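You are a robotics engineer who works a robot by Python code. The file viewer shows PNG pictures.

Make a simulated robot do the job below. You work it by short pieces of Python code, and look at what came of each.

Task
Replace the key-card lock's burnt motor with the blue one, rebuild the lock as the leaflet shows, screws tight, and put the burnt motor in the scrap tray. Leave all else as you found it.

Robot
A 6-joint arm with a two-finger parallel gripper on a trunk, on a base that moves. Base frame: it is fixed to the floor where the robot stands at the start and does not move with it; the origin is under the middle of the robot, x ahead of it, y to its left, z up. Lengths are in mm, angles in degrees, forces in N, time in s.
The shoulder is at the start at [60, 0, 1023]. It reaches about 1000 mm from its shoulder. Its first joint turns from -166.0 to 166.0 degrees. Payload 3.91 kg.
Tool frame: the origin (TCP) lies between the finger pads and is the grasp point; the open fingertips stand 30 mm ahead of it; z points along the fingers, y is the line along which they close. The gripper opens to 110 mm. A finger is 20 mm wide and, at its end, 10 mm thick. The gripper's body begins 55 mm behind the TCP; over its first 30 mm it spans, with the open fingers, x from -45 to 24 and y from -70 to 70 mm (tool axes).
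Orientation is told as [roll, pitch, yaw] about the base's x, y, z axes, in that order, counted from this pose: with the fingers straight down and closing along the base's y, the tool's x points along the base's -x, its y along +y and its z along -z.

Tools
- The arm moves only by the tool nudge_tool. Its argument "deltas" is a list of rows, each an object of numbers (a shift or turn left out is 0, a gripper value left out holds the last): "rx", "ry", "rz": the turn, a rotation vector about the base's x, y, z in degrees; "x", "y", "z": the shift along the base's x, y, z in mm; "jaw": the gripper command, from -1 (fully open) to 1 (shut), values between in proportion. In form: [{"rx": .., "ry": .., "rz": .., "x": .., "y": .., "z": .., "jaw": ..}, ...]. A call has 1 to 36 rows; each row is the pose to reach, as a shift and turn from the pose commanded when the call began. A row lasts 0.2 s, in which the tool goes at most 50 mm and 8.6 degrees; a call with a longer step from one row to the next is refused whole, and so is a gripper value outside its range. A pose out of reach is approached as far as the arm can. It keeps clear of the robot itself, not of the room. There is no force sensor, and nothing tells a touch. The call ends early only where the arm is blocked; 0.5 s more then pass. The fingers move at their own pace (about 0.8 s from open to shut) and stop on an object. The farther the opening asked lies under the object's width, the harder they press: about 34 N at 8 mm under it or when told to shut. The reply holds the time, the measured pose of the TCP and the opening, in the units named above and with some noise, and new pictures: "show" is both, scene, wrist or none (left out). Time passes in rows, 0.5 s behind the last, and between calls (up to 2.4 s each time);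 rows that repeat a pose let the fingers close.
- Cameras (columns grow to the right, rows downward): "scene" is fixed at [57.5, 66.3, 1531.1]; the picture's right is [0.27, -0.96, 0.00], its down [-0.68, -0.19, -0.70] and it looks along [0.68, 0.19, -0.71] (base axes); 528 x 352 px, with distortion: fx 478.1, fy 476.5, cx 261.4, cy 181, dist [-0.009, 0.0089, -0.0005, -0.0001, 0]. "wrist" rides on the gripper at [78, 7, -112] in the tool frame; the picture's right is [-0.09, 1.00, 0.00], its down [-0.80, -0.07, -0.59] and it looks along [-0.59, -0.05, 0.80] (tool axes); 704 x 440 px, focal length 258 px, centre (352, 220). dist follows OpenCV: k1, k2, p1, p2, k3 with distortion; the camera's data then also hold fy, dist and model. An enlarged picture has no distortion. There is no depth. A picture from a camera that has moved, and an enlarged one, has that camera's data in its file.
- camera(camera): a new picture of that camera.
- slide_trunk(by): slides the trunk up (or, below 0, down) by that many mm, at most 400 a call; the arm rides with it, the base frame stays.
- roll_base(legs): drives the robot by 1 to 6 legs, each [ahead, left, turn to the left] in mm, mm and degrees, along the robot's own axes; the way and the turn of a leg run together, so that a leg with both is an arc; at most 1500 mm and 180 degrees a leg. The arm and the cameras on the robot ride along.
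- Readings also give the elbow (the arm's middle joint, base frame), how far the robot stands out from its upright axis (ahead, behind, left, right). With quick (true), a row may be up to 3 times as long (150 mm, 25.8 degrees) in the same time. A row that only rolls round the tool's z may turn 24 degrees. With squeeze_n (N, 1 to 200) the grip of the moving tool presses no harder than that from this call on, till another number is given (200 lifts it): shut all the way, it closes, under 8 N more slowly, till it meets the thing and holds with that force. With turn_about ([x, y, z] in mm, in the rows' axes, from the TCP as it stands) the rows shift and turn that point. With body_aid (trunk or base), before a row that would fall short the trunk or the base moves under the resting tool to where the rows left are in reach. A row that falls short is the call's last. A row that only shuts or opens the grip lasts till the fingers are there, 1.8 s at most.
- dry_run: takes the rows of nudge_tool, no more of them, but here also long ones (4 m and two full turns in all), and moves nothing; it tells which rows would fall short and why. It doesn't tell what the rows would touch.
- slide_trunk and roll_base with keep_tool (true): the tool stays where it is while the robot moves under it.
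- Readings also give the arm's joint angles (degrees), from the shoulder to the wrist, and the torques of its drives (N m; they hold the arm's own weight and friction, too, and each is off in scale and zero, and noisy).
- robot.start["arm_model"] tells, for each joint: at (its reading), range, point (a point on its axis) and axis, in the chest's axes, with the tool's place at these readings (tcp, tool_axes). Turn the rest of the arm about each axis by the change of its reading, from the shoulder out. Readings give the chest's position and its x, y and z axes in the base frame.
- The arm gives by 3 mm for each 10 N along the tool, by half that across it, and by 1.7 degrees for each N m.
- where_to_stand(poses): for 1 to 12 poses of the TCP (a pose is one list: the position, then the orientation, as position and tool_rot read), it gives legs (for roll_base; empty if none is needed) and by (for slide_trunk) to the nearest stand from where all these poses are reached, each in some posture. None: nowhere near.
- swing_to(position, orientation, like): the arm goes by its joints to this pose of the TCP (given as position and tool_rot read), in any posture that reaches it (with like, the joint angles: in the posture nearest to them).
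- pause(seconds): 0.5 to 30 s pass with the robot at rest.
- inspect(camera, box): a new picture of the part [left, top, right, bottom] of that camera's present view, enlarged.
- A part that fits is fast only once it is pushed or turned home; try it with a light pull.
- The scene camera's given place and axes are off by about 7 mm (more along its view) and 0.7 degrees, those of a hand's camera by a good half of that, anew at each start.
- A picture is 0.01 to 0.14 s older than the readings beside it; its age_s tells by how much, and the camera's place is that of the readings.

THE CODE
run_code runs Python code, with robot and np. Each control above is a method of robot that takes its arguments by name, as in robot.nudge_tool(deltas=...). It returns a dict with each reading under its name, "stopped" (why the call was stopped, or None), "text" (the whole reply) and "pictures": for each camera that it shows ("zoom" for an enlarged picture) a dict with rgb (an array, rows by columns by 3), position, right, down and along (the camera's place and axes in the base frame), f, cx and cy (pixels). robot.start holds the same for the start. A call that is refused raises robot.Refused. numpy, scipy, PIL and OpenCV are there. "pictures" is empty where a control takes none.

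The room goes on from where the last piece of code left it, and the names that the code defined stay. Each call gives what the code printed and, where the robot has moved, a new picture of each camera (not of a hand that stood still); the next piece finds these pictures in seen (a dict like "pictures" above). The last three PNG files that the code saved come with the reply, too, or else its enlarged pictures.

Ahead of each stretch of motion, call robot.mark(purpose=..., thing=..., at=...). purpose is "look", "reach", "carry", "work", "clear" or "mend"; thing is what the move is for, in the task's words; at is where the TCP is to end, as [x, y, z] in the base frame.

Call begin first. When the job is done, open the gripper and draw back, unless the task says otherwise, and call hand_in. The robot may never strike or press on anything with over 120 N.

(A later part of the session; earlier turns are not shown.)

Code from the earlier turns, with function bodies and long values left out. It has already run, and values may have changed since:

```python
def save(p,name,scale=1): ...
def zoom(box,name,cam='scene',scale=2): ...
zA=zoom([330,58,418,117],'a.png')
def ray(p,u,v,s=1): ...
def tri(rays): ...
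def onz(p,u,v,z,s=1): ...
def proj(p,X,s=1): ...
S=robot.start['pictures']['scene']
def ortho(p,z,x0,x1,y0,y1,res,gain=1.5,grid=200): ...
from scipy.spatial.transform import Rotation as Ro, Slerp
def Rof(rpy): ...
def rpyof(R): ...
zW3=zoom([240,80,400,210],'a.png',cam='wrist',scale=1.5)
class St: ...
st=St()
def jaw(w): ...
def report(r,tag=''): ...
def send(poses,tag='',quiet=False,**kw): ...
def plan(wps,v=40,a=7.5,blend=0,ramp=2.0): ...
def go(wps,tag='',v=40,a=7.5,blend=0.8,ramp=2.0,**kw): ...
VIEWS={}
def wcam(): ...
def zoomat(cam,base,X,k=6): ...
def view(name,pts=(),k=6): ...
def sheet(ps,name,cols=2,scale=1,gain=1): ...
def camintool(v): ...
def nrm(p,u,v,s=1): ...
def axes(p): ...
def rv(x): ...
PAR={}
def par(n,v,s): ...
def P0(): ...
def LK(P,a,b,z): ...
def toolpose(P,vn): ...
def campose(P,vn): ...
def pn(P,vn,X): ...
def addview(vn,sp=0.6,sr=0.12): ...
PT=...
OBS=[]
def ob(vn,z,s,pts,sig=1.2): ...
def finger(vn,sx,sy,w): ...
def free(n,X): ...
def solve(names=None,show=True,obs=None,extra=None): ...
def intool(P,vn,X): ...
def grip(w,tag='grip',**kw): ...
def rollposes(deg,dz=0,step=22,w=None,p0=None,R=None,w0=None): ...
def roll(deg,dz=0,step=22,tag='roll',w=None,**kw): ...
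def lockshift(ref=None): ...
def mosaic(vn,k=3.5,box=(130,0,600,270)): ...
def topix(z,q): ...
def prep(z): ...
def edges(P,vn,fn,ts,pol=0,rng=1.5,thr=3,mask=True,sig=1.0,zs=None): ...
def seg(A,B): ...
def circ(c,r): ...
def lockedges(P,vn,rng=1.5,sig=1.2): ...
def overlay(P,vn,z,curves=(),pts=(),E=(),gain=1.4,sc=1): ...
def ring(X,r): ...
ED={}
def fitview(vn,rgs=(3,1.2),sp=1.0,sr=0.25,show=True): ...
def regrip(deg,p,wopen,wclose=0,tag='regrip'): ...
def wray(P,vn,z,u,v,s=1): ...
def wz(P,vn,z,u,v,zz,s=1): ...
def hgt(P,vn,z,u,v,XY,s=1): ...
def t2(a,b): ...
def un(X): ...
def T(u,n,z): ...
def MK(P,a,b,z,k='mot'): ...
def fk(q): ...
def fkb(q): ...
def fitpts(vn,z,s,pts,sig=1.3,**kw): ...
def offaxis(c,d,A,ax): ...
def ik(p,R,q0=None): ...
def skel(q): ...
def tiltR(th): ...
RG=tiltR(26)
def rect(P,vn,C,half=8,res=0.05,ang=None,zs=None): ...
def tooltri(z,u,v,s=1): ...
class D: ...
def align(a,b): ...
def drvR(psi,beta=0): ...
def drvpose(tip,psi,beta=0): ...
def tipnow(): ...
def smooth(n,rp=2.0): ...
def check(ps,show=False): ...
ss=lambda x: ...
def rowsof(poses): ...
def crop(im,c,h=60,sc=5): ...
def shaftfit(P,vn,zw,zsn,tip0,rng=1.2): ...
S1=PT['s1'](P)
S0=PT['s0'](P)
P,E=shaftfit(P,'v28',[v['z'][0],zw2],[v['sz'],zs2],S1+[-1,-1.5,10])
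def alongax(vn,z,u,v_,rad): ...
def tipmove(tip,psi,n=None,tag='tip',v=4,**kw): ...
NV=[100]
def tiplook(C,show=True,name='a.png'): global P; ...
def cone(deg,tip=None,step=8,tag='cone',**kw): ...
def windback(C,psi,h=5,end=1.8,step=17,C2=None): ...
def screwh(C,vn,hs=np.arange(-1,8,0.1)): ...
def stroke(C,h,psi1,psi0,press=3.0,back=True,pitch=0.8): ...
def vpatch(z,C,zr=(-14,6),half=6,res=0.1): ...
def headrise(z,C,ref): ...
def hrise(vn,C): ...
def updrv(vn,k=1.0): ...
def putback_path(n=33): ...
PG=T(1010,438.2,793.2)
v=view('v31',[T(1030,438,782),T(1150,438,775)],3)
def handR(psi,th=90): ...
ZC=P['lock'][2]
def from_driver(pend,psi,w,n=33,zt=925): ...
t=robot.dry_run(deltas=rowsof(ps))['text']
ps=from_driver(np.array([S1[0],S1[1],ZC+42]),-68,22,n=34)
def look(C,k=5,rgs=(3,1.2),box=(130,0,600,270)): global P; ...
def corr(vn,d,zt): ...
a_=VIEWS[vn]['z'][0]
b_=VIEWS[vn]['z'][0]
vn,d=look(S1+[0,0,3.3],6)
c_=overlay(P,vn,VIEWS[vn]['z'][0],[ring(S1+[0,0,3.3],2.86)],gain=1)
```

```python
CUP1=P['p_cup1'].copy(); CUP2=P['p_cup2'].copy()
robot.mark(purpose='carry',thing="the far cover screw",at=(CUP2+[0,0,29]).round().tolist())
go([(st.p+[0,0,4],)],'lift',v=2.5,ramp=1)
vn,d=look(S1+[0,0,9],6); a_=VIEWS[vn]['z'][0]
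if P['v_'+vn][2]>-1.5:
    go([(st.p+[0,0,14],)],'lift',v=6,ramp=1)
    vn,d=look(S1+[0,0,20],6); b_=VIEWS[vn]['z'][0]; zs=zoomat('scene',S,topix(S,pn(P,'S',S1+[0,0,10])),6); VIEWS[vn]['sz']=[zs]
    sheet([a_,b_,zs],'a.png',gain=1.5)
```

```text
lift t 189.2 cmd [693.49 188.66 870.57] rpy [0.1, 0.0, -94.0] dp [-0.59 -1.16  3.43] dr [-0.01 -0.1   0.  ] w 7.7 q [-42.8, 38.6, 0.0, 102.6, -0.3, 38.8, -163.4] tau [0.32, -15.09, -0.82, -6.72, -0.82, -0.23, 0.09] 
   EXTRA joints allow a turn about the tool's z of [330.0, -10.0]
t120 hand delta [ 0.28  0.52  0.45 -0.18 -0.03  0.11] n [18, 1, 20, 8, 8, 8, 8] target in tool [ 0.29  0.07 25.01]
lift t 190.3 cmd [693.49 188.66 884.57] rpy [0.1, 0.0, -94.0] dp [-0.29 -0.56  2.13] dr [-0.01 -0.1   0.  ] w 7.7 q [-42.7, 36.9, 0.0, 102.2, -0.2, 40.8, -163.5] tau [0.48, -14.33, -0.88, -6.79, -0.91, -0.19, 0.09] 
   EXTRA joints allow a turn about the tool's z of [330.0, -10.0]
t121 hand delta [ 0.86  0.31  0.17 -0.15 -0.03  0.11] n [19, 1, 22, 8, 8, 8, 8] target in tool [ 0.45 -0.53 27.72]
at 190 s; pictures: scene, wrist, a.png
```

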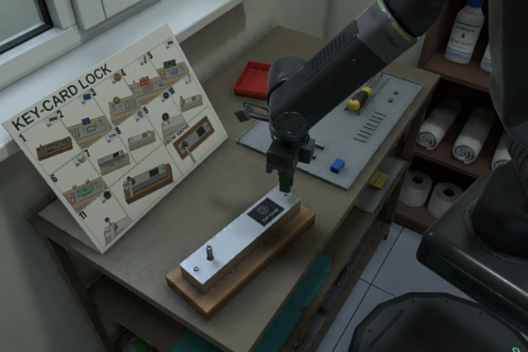

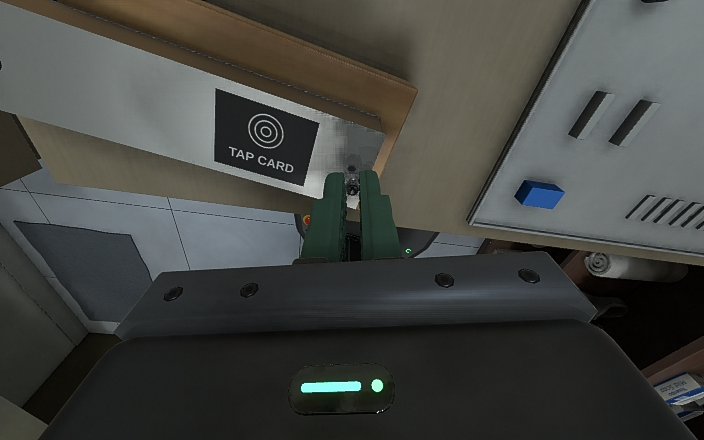

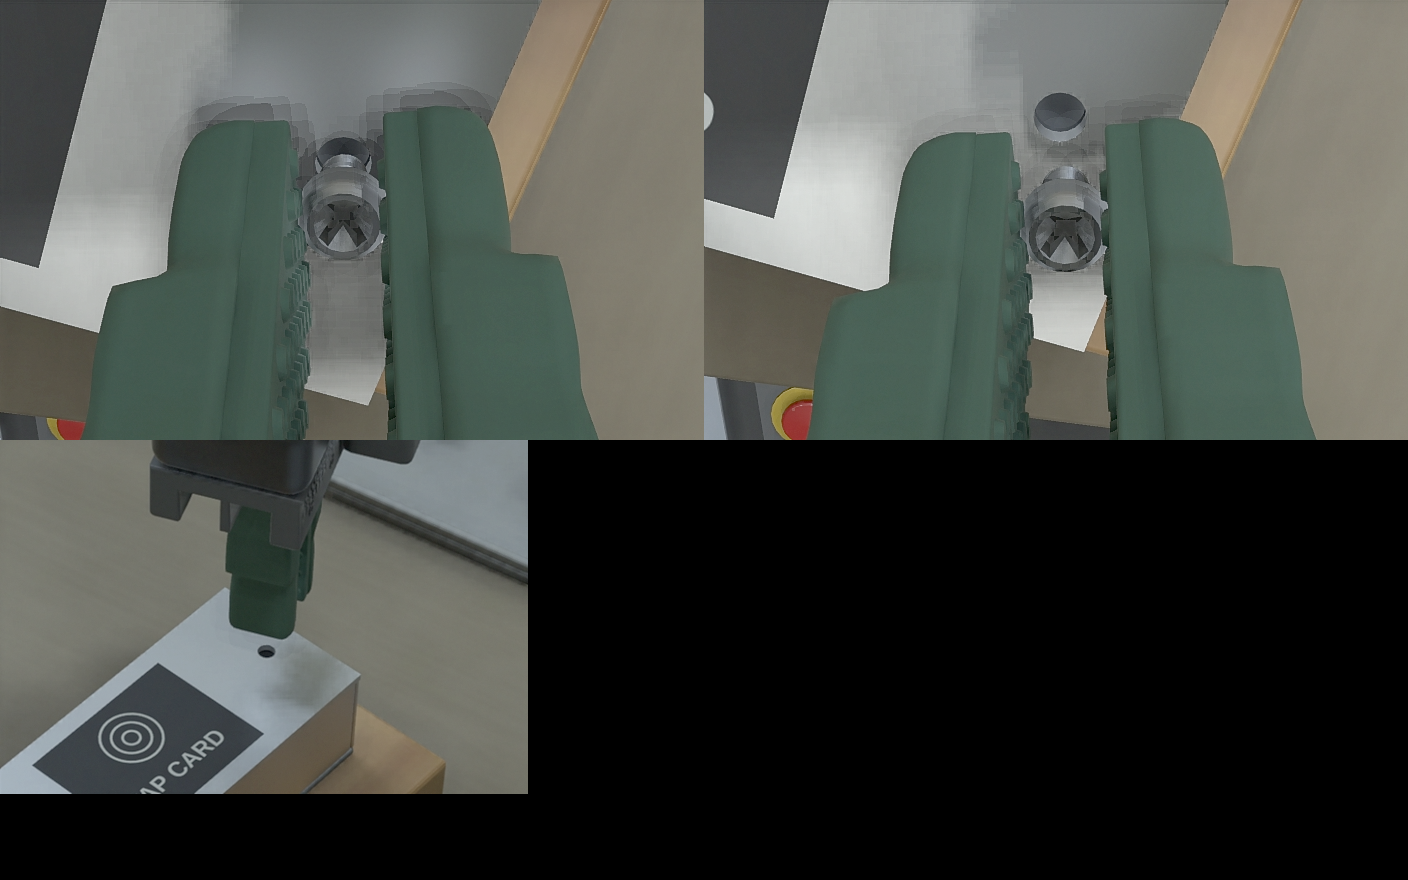

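```python
def intoolz(z,u,v,zt,s=1):
    c,d=tooltri(z,u,v,s); return c+d*(zt-c[2])/d[2]
def fitring(vn,C,r,pol,zs=None,rgs=(2,1,0.5),sg=(3,3,0.01),thr=3,arc=(0,2*np.pi),n=36,mask=True,rs=0.01):
    par('rg',list(C)+[r],list(sg)+[rs]); P=P0(); fn=circ(lambda P:P['rg'][:3],lambda P:P['rg'][3])
    for rg in rgs:
        e=edges(P,vn,fn,np.linspace(*arc,n,endpoint=False),pol,rg,thr=thr,sig=1.2,zs=zs,mask=mask); P=solve(['rg'],False,[],[e])
    print('ring',P['rg'],e.n,round(float(np.median(np.abs(e(P)))),2)); out=P['rg'].copy(); del PAR['rg']; return out
SCR_T=intoolz(b_,361,236,24.9); print(SCR_T)
R_=Rof([0,0,108]); pc=CUP1-R_@(SCR_T+[0,0,4])
go([(st.p+[0,0,15],262,None,15),(T(950,380,870),150),(pc+[0,0,30],108),(pc+[0,0,20],108,None,8)],'carry')
v=view('v33',[CUP1+[0,0,8]],6); addview('v33'); P=P0()
sheet([overlay(P,'v33',v['z'][0],[ring(CUP1,5.5),ring(CUP1,3.7)],sc=1.5)],'a.png',cols=1)
```

```text
[ 0.31  0.06 24.9 ]
carry t 196.3 cmd [1163.96   10.86  821.63] rpy [0.0, 0.3, 108.0] dp [-0.26 -0.76  1.67] dr [-0.29 -0.09  0.  ] w 7.7 q [23.3, 50.9, 0.0, 88.1, -0.4, 41.0, -71.4] tau [0.31, -19.6, -0.98, -6.37, -0.82, -0.35, 0.05] 
   EXTRA joints allow a turn about the tool's z of [240.0, -100.0]
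at 196 s; pictures: scene, wrist, a.png
```

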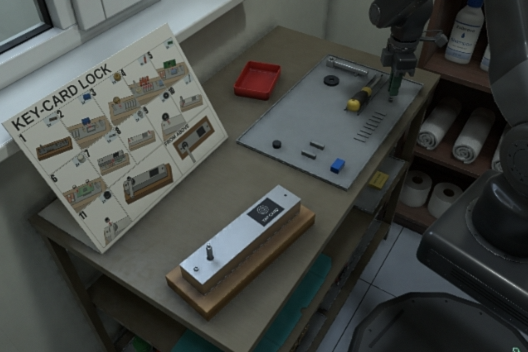

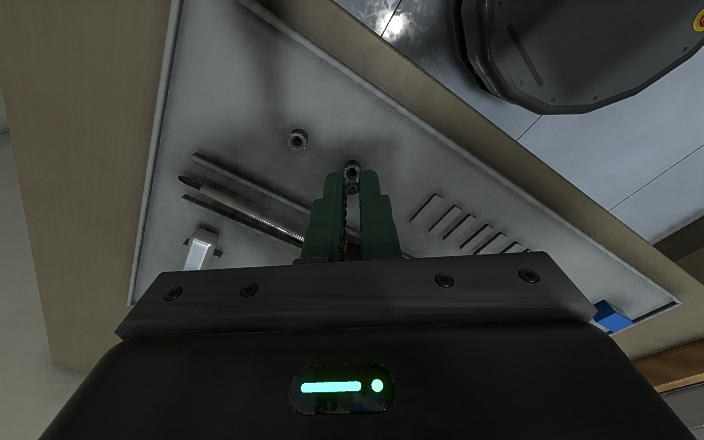

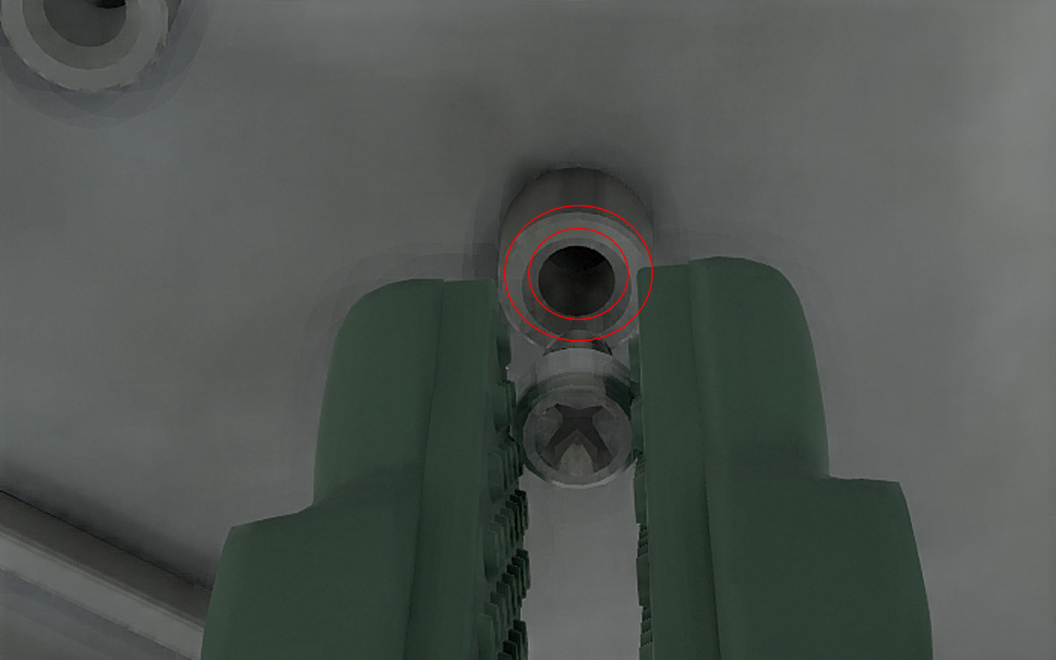

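```python
z2=zoomat('wrist',VIEWS['v33']['base'],(298,140),6); VIEWS['v33']['z'].append(z2)
sheet([z2],'a.png',cols=1,gain=1.6,scale=1.5)
```

```text
at 196 s; pictures: a.png
```

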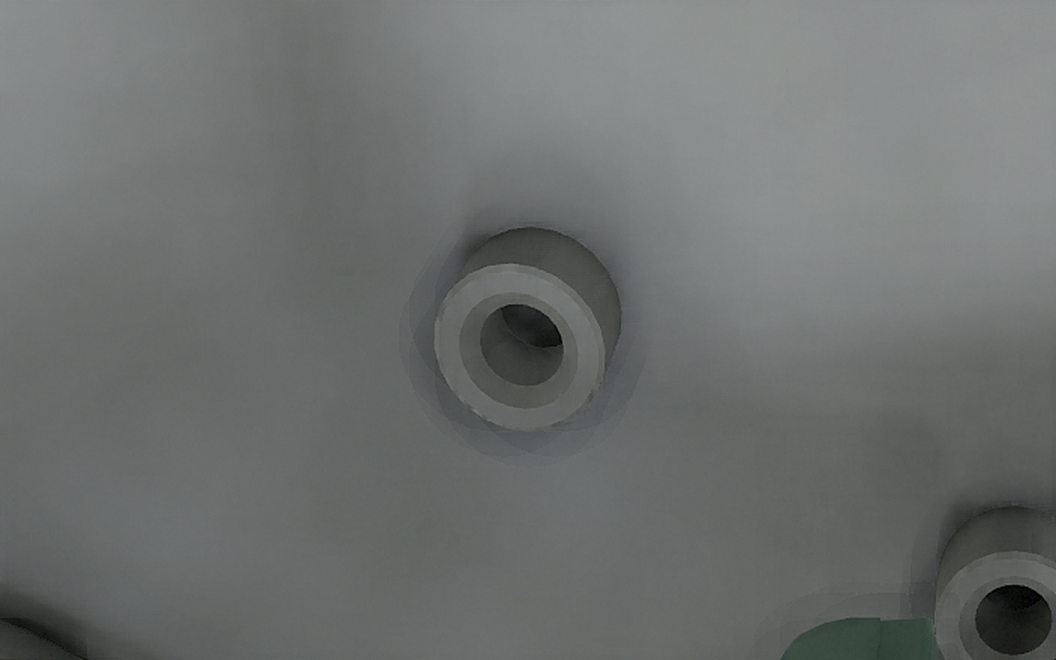

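```python
OBS[:]=[o for o in OBS if o[1] not in ('cup1','cup2')]
par('cup',list(CUP1)+[-18.2,39.5],[5,5,5,1,0.3])
PT['cup1']=lambda P:P['cup'][:3]; PT['cup2']=lambda P:P['cup'][:3]+P['cup'][4]*np.array([np.cos(np.radians(P['cup'][3])),np.sin(np.radians(P['cup'][3])),0])
ob('v33',z2,1.5,dict(cup2=(519,350),cup1=(1012,625)),1)
ob('S',zA,2,dict(cup1=(728,486),cup2=(797,398)),1.5); ob('v0',zW3,1.5,dict(cup1=(440,188),cup2=(320,227)),1.5)
ob('v23',VIEWS['v23']['z'][-1],1,dict(cup1=(566,232)),1.5); ob('v25',VIEWS['v25']['z'][1],1,dict(cup1=(360,219),cup2=(323,83)),1.5)
P=solve(['cup','v_v33','v_v25','v_v23'],True,[o for o in OBS if o[1] in ('cup1','cup2')],[])
CUP1=PT['cup1'](P).copy(); CUP2=PT['cup2'](P); d=intool(P,'v33',CUP1); print(d)
```

```text
cup [1164.02   10.75  773.36  -18.09   39.75] +- [0.36 0.29 0.45 0.23 0.19]
v_v33 [-0.14 -0.25 -0.46 -0.01  0.01 -0.01] +- [0.37 0.37 0.57 0.12 0.12 0.12]
v_v25 [-0.53 -0.72  0.25 -0.03 -0.03 -0.05] +- [0.84 0.72 0.83 0.19 0.19 0.18]
v_v23 [-0.44  0.18  0.19 -0.02  0.01 -0.06] +- [0.51 0.48 0.51 0.11 0.12 0.11]
rms 0.33467995595260647 []
[-0.08 -0.24 47.81]
at 196 s; pictures: none, as the robot has not moved
```

```python
PC1=st.p+st.R@(d-[0.3,0.06,30.9])
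go([(PC1,)],'down',v=5)
v=view('v34',[CUP1+[0,0,4]],6)
robot.mark(purpose='clear',thing="the far cover screw",at=(PC1+[0,0,30]).round().tolist())
grip(18,'open')
v2=view('v35',[CUP1+[0,0,4]],6)
sheet([v['z'][0],v2['z'][0]],'a.png',gain=1.7)
robot.mark(purpose='reach',thing="the near cover screw",at=[S0[0],S0[1],ZC+31])
go([(PC1+[0,0,30],105,None,18),(T(950,380,890),60),([S0[0],S0[1],918],-42),([S0[0],S0[1],ZC+60],-47,None,20),([S0[0],S0[1],ZC+40],-47,None,9)],'near',v=45)
vn,d=look(S0+[0,0,0.35],6)
sheet([overlay(P,vn,VIEWS[vn]['z'][0],[ring(S0+[0,0,.35],2.86)],[],ED[vn],sc=1.2)],'b.png',cols=1)
```

```text
down t 197.8 cmd [1164.13   11.32  804.72] rpy [0.0, 0.3, 108.0] dp [-1.33  0.68  0.98] dr [-0.29 -0.09  0.  ] w 7.7 q [23.2, 52.8, 0.0, 87.9, -0.3, 39.2, -71.3] tau [0.08, -19.36, -0.92, -6.35, -0.94, -0.36, 0.08] 
   EXTRA joints allow a turn about the tool's z of [240.0, -100.0]
open t 198.6 cmd [1164.13   11.32  804.72] rpy [0.1, 0.3, 108.0] dp [-1.23  0.48  1.28] dr [-0.32  0.   -0.  ] w 17.8 q [23.3, 52.8, 0.0, 87.9, -0.3, 39.4, -71.4] tau [0.57, -19.48, -0.78, -6.2, -0.82, -0.29, 0.05] 
   EXTRA joints allow a turn about the tool's z of [240.0, -100.0]
near t 204.9 cmd [483.76 296.81 873.06] rpy [-0.1, -0.1, -47.1] dp [ 0.14 -0.61  2.44] dr [-0.14  0.01 -0.1 ] w 17.8 q [-60.9, 51.9, 0.0, 72.9, 0.0, 55.3, 167.5] tau [0.62, -21.29, -1.02, -8.81, -0.96, -0.42, 0.05] 
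   EXTRA joints allow a turn about the tool's z of [0.0, -340.0]
t122 hand delta [-0.86  0.52  0.95 -0.05  0.02  0.02] n [6, 15, 12] target in tool [-0.95  0.31 36.64]
at 205 s; pictures: scene, wrist, a.png, b.png
```

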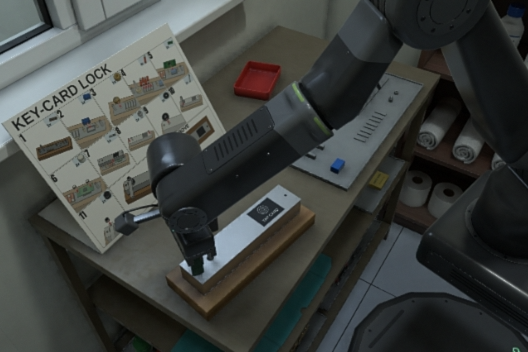

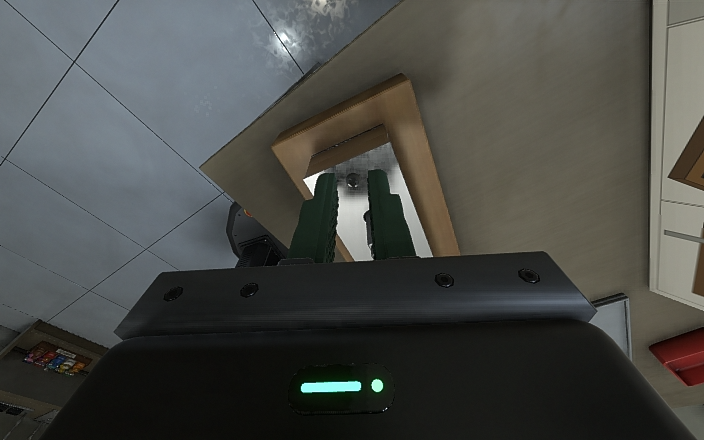

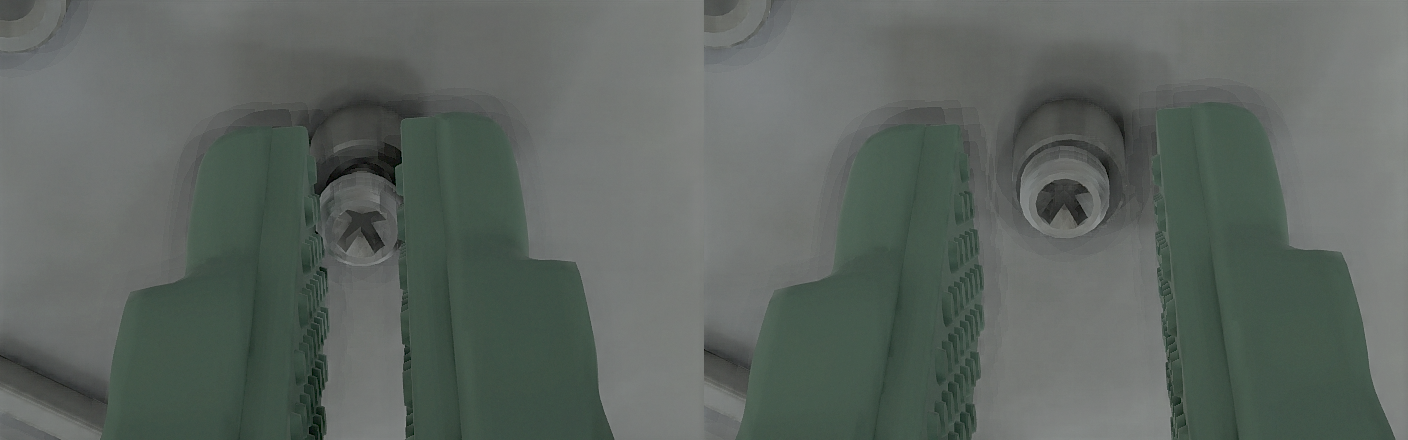

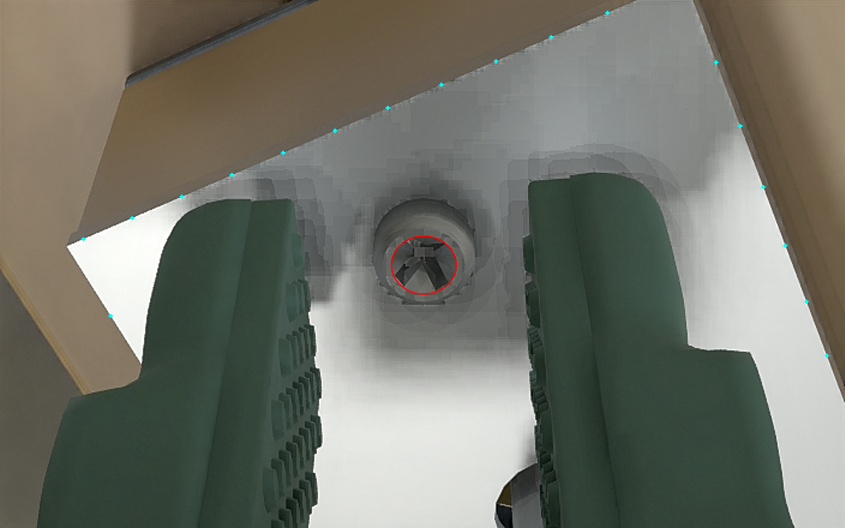

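```python
go([(corr(vn,d,26.8),None,14)],'down',v=5)
vn,d=look(S0+[0,0,0.35],6); a_=VIEWS[vn]['z'][0]
robot.mark(purpose='work',thing="the near cover screw",at=[S0[0],S0[1],ZC+34])
grip(0)
vn,d=look(S0+[0,0,0.35],6); b_=VIEWS[vn]['z'][0]
roll(334,0.65)
vn,d=look(S0+[0,0,1.0],6); c_=overlay(P,vn,VIEWS[vn]['z'][0],[ring(S0+[0,0,1.0],2.86)],gain=1)
sheet([a_,b_,c_],'a.png',gain=1.5)
```

```text
down t 206.2 cmd [484.64 296.32 863.22] rpy [-0.1, -0.3, -47.1] dp [ 0.16 -1.12  1.78] dr [-0.29 -0.13 -0.1 ] w 13.7 q [-60.7, 52.7, 0.0, 73.1, 0.0, 54.3, 167.4] tau [0.47, -20.88, -1.02, -8.96, -1.0, -0.28, 0.11] 
   EXTRA joints allow a turn about the tool's z of [0.0, -340.0]
t123 hand delta [ 0.01  0.65  0.85 -0.07  0.    0.04] n [3, 14, 11] target in tool [ 0.51 -0.73 26.7 ]
grip t 206.9 cmd [484.64 296.32 863.22] rpy [0.1, 0.2, -47.1] dp [-0.64 -1.22  2.58] dr [ 0.21  0.06 -0.1 ] w 7.6 q [-60.8, 52.6, 0.0, 73.5, -0.1, 53.7, 167.5] tau [0.93, -20.84, -0.89, -8.78, -1.09, -0.2, 0.05] 
   EXTRA joints allow a turn about the tool's z of [0.0, -340.0]
t124 hand delta [-0.66  0.28  0.91  0.    0.01  0.05] n [2, 14, 11] target in tool [ 0.29 -0.01 26.76]
roll t 210.7 cmd [484.64 296.32 863.87] rpy [-0.2, 0.1, -73.0] dp [-0.94 -1.22  2.83] dr [0.04 0.22 0.  ] w 7.3 q [-60.7, 52.5, 0.0, 73.3, 0.3, 54.0, -166.9] tau [1.76, -19.46, -0.79, -7.62, -1.15, 0.23, 0.06] 
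   EXTRA joints allow a turn about the tool's z of [340.0, 0.0]
t125 hand delta [-0.77  0.22  1.04 -0.02  0.04  0.2 ] n [2, 21, 10] target in tool [ 0.29  0.   26.9 ]
at 211 s; pictures: scene, wrist, a.png
```

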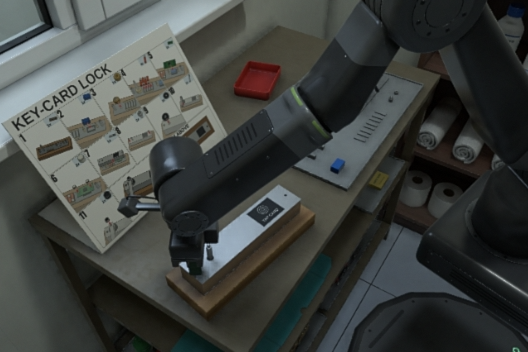

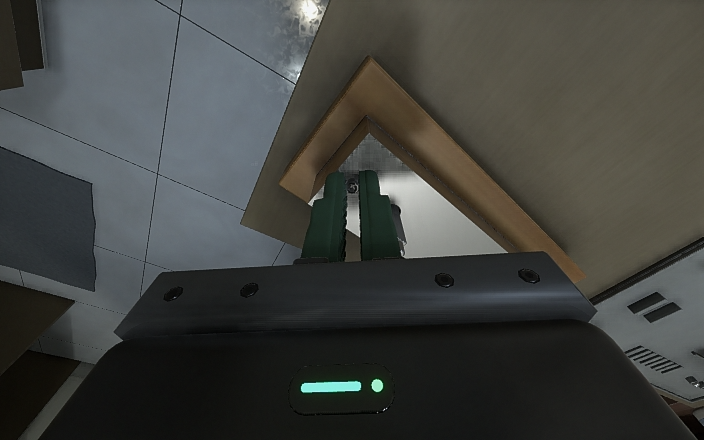

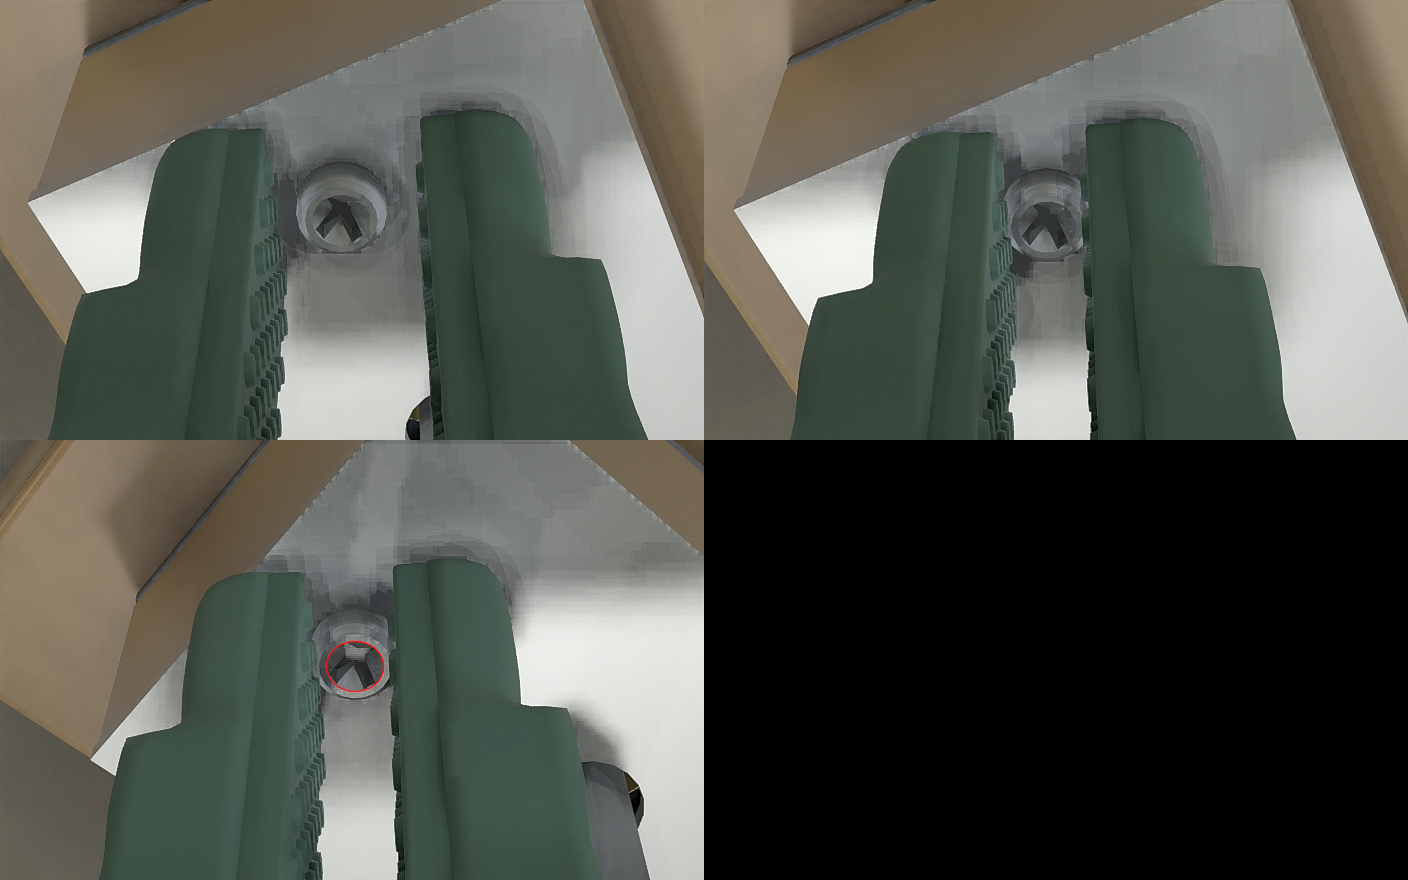

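```python
def fstroke(deg,z0,dz,wopen=14,xy=None):
    xy=st.p[:2] if xy is None else xy
    send([(st.p,st.R,wopen)],'open',quiet=True)
    send(rollposes(-deg,z0-st.p[2],23,p0=np.array([xy[0],xy[1],st.p[2]])),'back',quiet=True)
    grip(0,quiet=True); return roll(deg,dz,23)
z0=863.2; xy=np.array([484.3,296.5])
fstroke(334,z0+0.2,0.65,xy=xy); fstroke(334,z0+0.5,0.65,xy=xy)
vn,d=look(S0+[0,0,2.3],6); a_=overlay(P,vn,VIEWS[vn]['z'][0],[ring(S0+[0,0,2.3],2.86)],gain=1)
fstroke(334,z0+0.6,2.4,xy=xy)
vn,d=look(S0+[0,0,2.95],6); b_=overlay(P,vn,VIEWS[vn]['z'][0],[ring(S0+[0,0,2.95],2.86)],gain=1)
sheet([a_,b_],'a.png',gain=1.5)
```

```text
roll t 219.5 cmd [484.3  296.5  864.05] rpy [0.2, 0.1, -73.0] dp [-1.2  -1.4   1.35] dr [ 0.15 -0.16 -0.  ] w 8.2 q [-60.9, 52.6, 0.0, 73.3, -0.3, 54.0, -166.3] tau [0.29, -19.8, -1.05, -6.49, -0.44, 0.56, 0.13] 
   EXTRA joints allow a turn about the tool's z of [340.0, 0.0]
roll t 228.2 cmd [484.3  296.5  864.35] rpy [0.0, -0.3, -73.1] dp [ 0.2  -1.    1.35] dr [-0.29 -0.09 -0.1 ] w 7.9 q [-60.8, 52.6, 0.0, 73.1, 0.0, 54.3, -166.5] tau [0.24, -19.58, -0.67, -7.79, -0.99, -0.07, 0.07] 
   EXTRA joints allow a turn about the tool's z of [340.0, 0.0]
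t126 hand delta [-0.54  0.24  0.75 -0.06 -0.   -0.02] n [2, 21, 10] target in tool [ 0.09  0.03 25.78]
roll t 237.0 cmd [484.3 296.5 866.2] rpy [0.1, 0.1, -73.0] dp [-0.9 -0.5  0.4] dr [ 0.12 -0.07 -0.  ] w 7.7 q [-60.7, 52.5, 0.0, 73.1, -0.2, 54.3, -166.6] tau [0.73, -21.63, -1.01, -8.79, -0.84, 0.14, 0.05] 
   EXTRA joints allow a turn about the tool's z of [340.0, 0.0]
t127 hand delta [-0.7  -0.79 -0.08 -0.02  0.06  0.54] n [2, 21, 9] target in tool [ 1.    0.52 26.16]
at 237 s; pictures: scene, wrist, a.png
```

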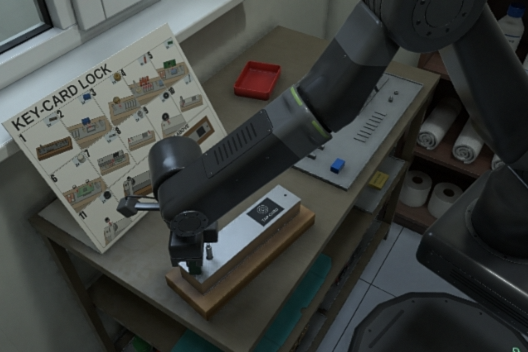

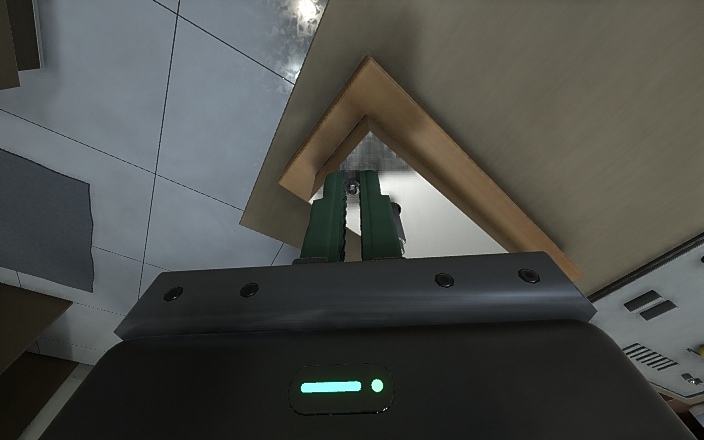

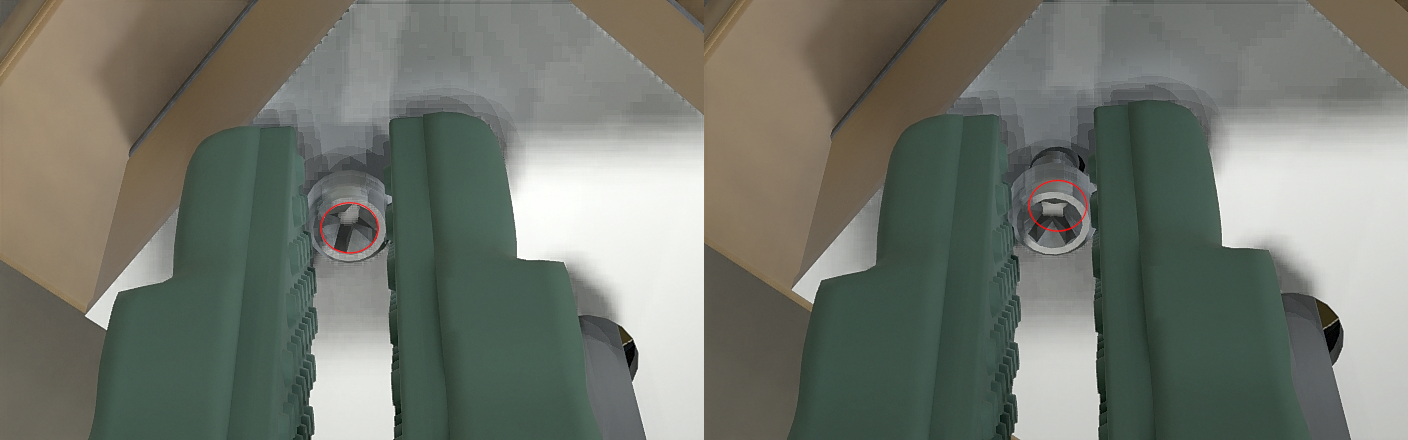

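```python
robot.mark(purpose='carry',thing="the near cover screw",at=(CUP2+[0,0,31]).round().tolist())
go([(st.p+[0,0,4],)],'lift',v=2.5,ramp=1)
vn,d=look(S0+[0,0,8],6,rgs=(5,3,1.2)); a_=VIEWS[vn]['z'][0]; lockshift()
sheet([a_],'a.png',gain=1.5,cols=1)
```

```text
lift t 237.9 cmd [484.3 296.5 870.2] rpy [0.1, -0.1, -73.2] dp [ 0.7 -0.2  1.5] dr [-0.07 -0.12 -0.2 ] w 7.6 q [-60.7, 52.2, 0.0, 73.0, -0.1, 54.8, -166.5] tau [0.38, -21.08, -0.89, -8.29, -0.97, -0.27, 0.06] 
   EXTRA joints allow a turn about the tool's z of [340.0, 0.0]
t128 hand delta [-0.57 -0.58 -0.07 -0.02  0.05  0.39] n [2, 22, 11] target in tool [ 0.84  0.32 25.12]
lock shift px(0.3mm): [(0, 1, 0.99), (-5, -4, 0.93)]
at 238 s; pictures: scene, wrist, a.png
```

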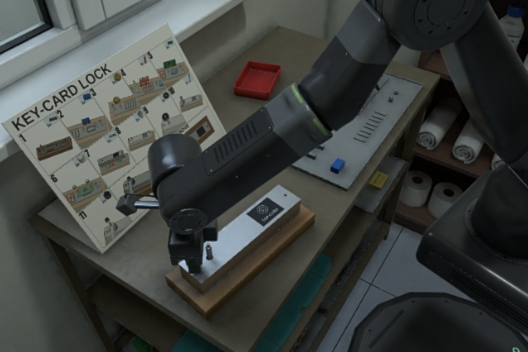

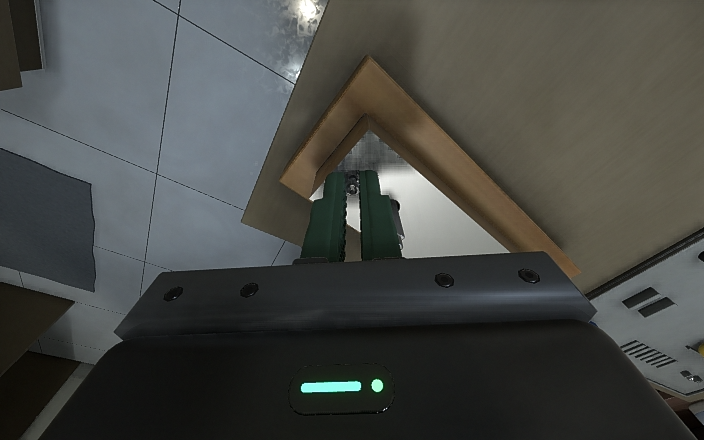

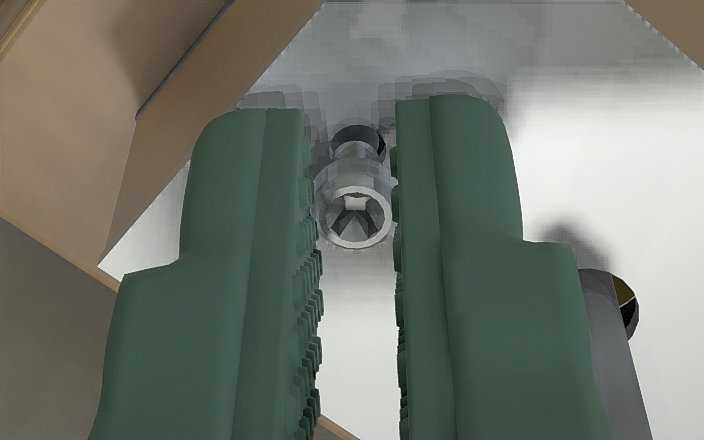

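```python
SCR_T=intoolz(a_,358,217,24.7); print(SCR_T)
R_=Rof([0,0,130]); pc=CUP2-R_@(SCR_T+[0,0,4])
go([(st.p+[0,0,50],None,None,16),(T(750,400,925),200),(pc+[0,0,45],130),(pc+[0,0,20],130,None,10)],'carry',v=45)
v=view('v36',[CUP2+[0,0,8],CUP1],6); addview('v36'); P=P0()
lockshift()
zS5=zoom([165,222,253,281],'b.png')
sheet([overlay(P,'v36',v['z'][0],[ring(CUP2,5.5),ring(CUP2,3.9)],sc=1.5)],'a.png',cols=1)
```

```text
[-0.14  0.31 24.7 ]
carry t 244.9 cmd [1202.13   -1.5   822.06] rpy [0.1, 0.3, 130.2] dp [0.17 0.3  1.54] dr [-0.29 -0.12  0.2 ] w 7.6 q [26.7, 53.0, 0.0, 82.4, -0.5, 44.5, -97.0] tau [0.09, -20.13, -0.84, -6.7, -0.9, -0.15, 0.1] 
   EXTRA joints allow a turn about the tool's z of [270.0, -70.0]
lock shift px(0.3mm): [(0, 1, 1.0), (-4, -4, 0.99)]
5.97 times; it has an f, cx and cy of its own
at 245 s; pictures: scene, wrist, b.png, a.png
```

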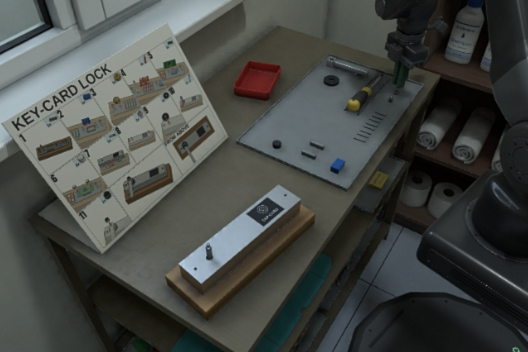

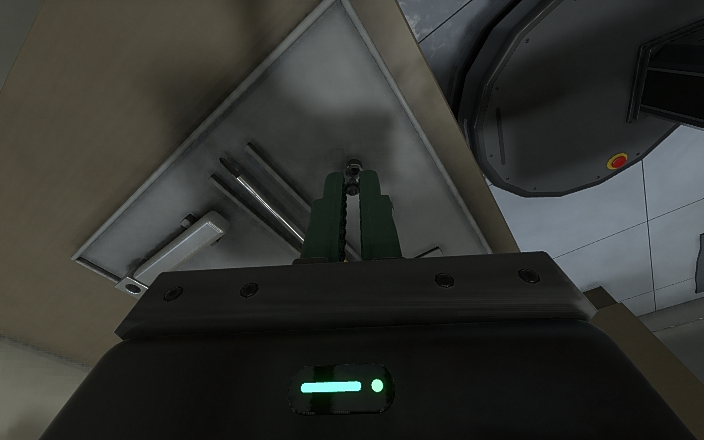

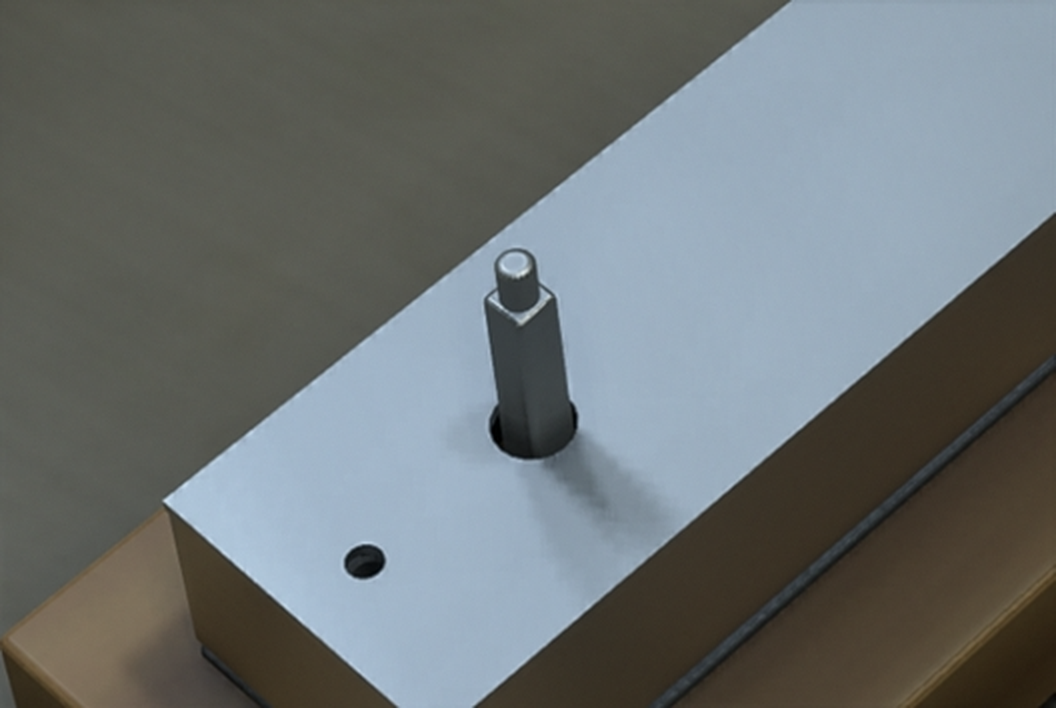

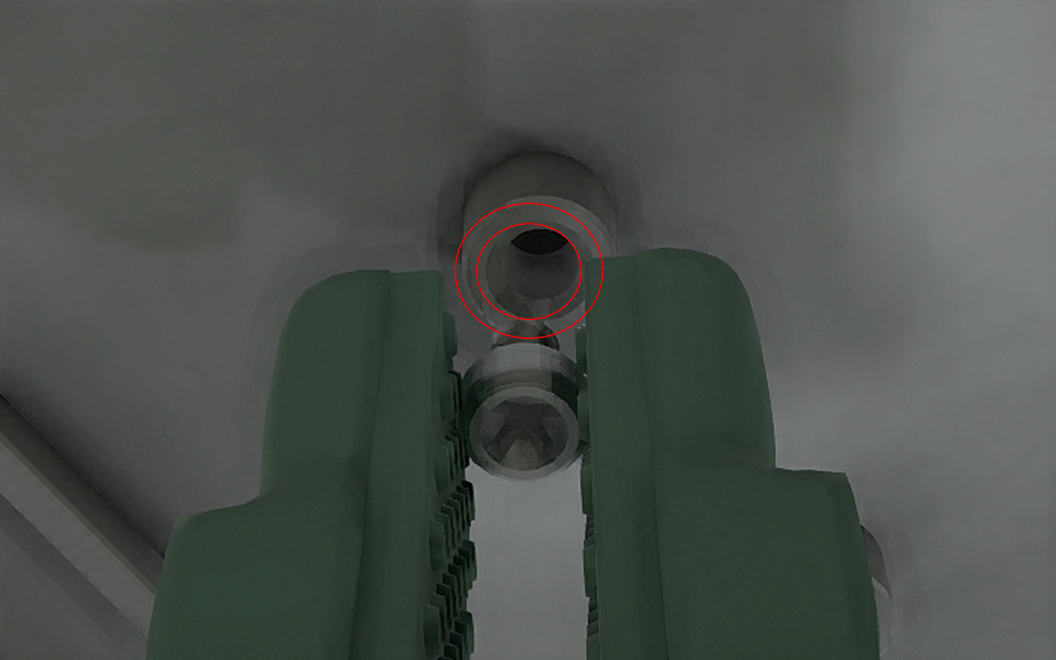

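```python
z=VIEWS['v36']['z'][0]
d=intoolz(z,541,267,48.6,1.5); sc_=intoolz(z,524,432,24.7,1.5); print(d,sc_)
PC2=st.p+st.R@(d-[sc_[0],sc_[1]-0.1,30.9])
go([(PC2+[0,0,12],),(PC2,)],'down',v=5,blend=0)
v=view('v37',[CUP2+[0,0,4]],6)
robot.mark(purpose='clear',thing="the near cover screw",at=(PC2+[0,0,30]).round().tolist())
grip(18,'open')
v2=view('v38',[CUP2+[0,0,4]],6)
sheet([v['z'][0],v2['z'][0]],'a.png',gain=1.7)
# where the lock stands now
def scenezooms(): return [robot.inspect(camera='scene',box=b)['pictures']['zoom'] for b in ([238,178,326,237],[160,232,248,291],[195,205,283,264],[180,270,268,329],[240,215,328,274])]
SZ=scenezooms()
sheet(SZ[:2]+SZ[3:],'b.png',gain=1.4)
```

```text
[ 0.21  1.27 48.6 ] [-0.05  0.02 24.7 ]
down t 246.3 cmd [1201.27   -2.57  804.36] rpy [0.2, 0.3, 130.2] dp [-1.57  1.17 -0.06] dr [-0.36 -0.04  0.2 ] w 7.6 q [26.8, 54.9, 0.0, 82.8, -0.5, 42.3, -97.0] tau [0.81, -20.13, -1.11, -6.83, -0.96, -0.36, 0.1] 
   EXTRA joints allow a turn about the tool's z of [270.0, -70.0]
open t 247.1 cmd [1201.27   -2.57  804.36] rpy [0.0, -0.3, 130.1] dp [-1.27  0.87  0.04] dr [0.23 0.19 0.1 ] w 17.8 q [27.0, 54.9, 0.0, 82.6, 0.2, 42.4, -97.8] tau [0.31, -20.46, -1.0, -6.84, -0.88, -0.28, 0.12] 
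   EXTRA joints allow a turn about the tool's z of [270.0, -70.0]
at 247 s; pictures: scene, wrist, a.png, b.png
```

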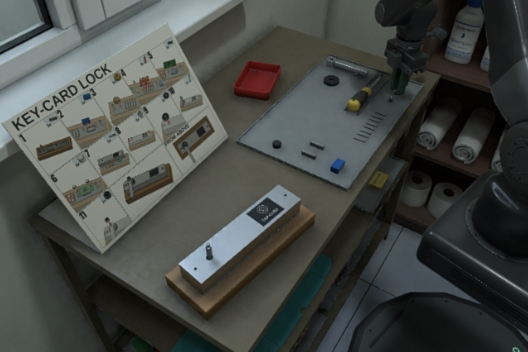

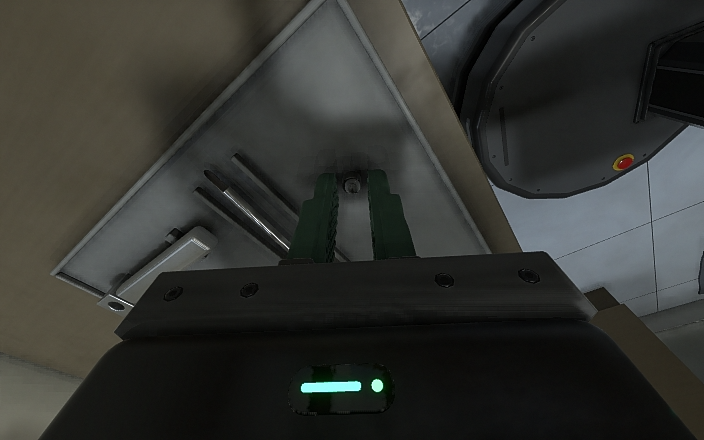

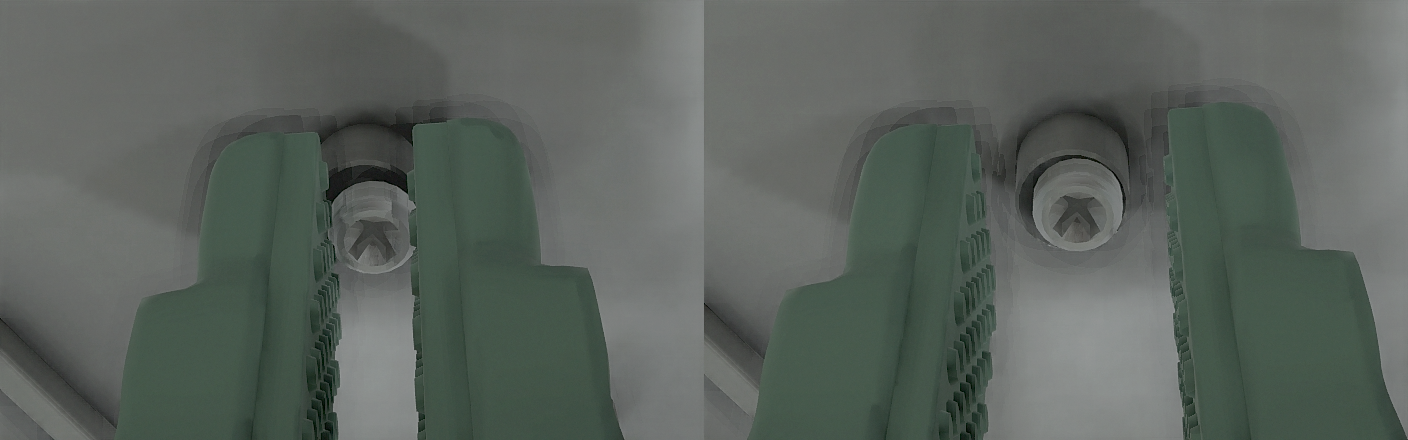

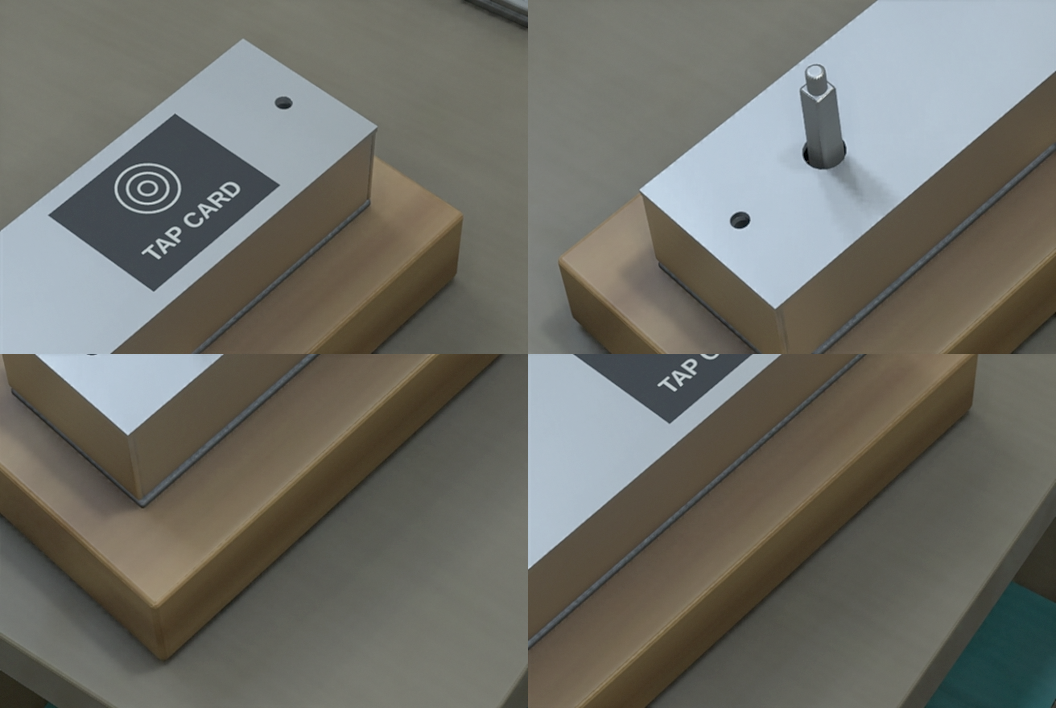

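```python
LOCK0=P['lock'].copy()
def newscene(zs=None):
    VIEWS['S']['z']=zs or scenezooms()
def fitcover_scene(rgs=(2,1,0.5),z=None):
    L=PAR['lock'][0].copy(); 
    if z is not None: L[2]=z
    PAR['lock']=[L.copy(),L.copy(),np.array([10,10,1e-3,5.])]; P=P0()
    for rg in rgs: E=lockedges(P,'S',rg); P=solve(['lock'],False,[],E)
    print('cover',P['lock'],'vs start',P['lock']-LOCK0,[e.n for e in E],round(float(np.median(np.abs(np.concatenate([e(P) for e in E])))),2)); return P
newscene(SZ); P=fitcover_scene()
b=VIEWS['v23']['base']; print('rim',[un(wz(P,'v23',b,*uv,767)) for uv in ((158,0),(250,228),(147,0))])
b=VIEWS['v12']['base']; addview('v12'); P=P0(); print('rim',[un(wz(P,'v12',b,*uv,767)) for uv in ((166,0),(208,213))])
CYAW=P['lock'][3]; PCV=LK(P,50,0,8)
robot.mark(purpose='reach',thing="the lock's cover",at=PCV.round().tolist())
go([(PC2+[0,0,32],127,None,18),(T(950,390,900),85,50),(PCV+[0,0,80],CYAW+3,76),(PCV+[0,0,40],CYAW,76,20),(PCV,CYAW,74,10)],'cover',v=45)
vn,d=look(LK(P,0,0,0),4,box=(180,0,540,270))
sheet([overlay(P,vn,VIEWS[vn]['z'][0],[ring(LK(P,0,0,0),6.5),ring(LK(P,-33.05,0,0),3)],[],ED[vn],sc=1.2)],'a.png',cols=1)
```

```text
cover [513.72 283.3  833.06 -27.56] vs start [ 0.53  1.55  0.   -0.48] [40, 12, 40, 12, 8, 8, 8, 8] 0.02
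rim [array([1186.87,  620.61,  767.  ]), array([1066.92,  620.65,  767.  ]), array([1187.25,  625.13,  767.  ])]
rim [array([853.72, 619.16, 767.  ]), array([744.39, 621.3 , 767.  ])]
cover t 254.5 cmd [558.05 260.17 841.06] rpy [-0.3, 0.2, -27.4] dp [0.35 0.33 0.04] dr [-0.17  0.32  0.16] w 74.7 q [-55.6, 49.7, 0.0, 85.5, 0.4, 44.8, 142.3] tau [0.77, -19.44, -0.77, -6.68, -0.87, -0.39, 0.05] 
   EXTRA joints allow a turn about the tool's z of [30.0, -310.0]
t129 hand delta [-0.1  -0.2  -0.7   0.01  0.01  0.26] n [17, 16] target in tool [50.    0.45  7.31]
at 254 s; pictures: scene, wrist, a.png
```

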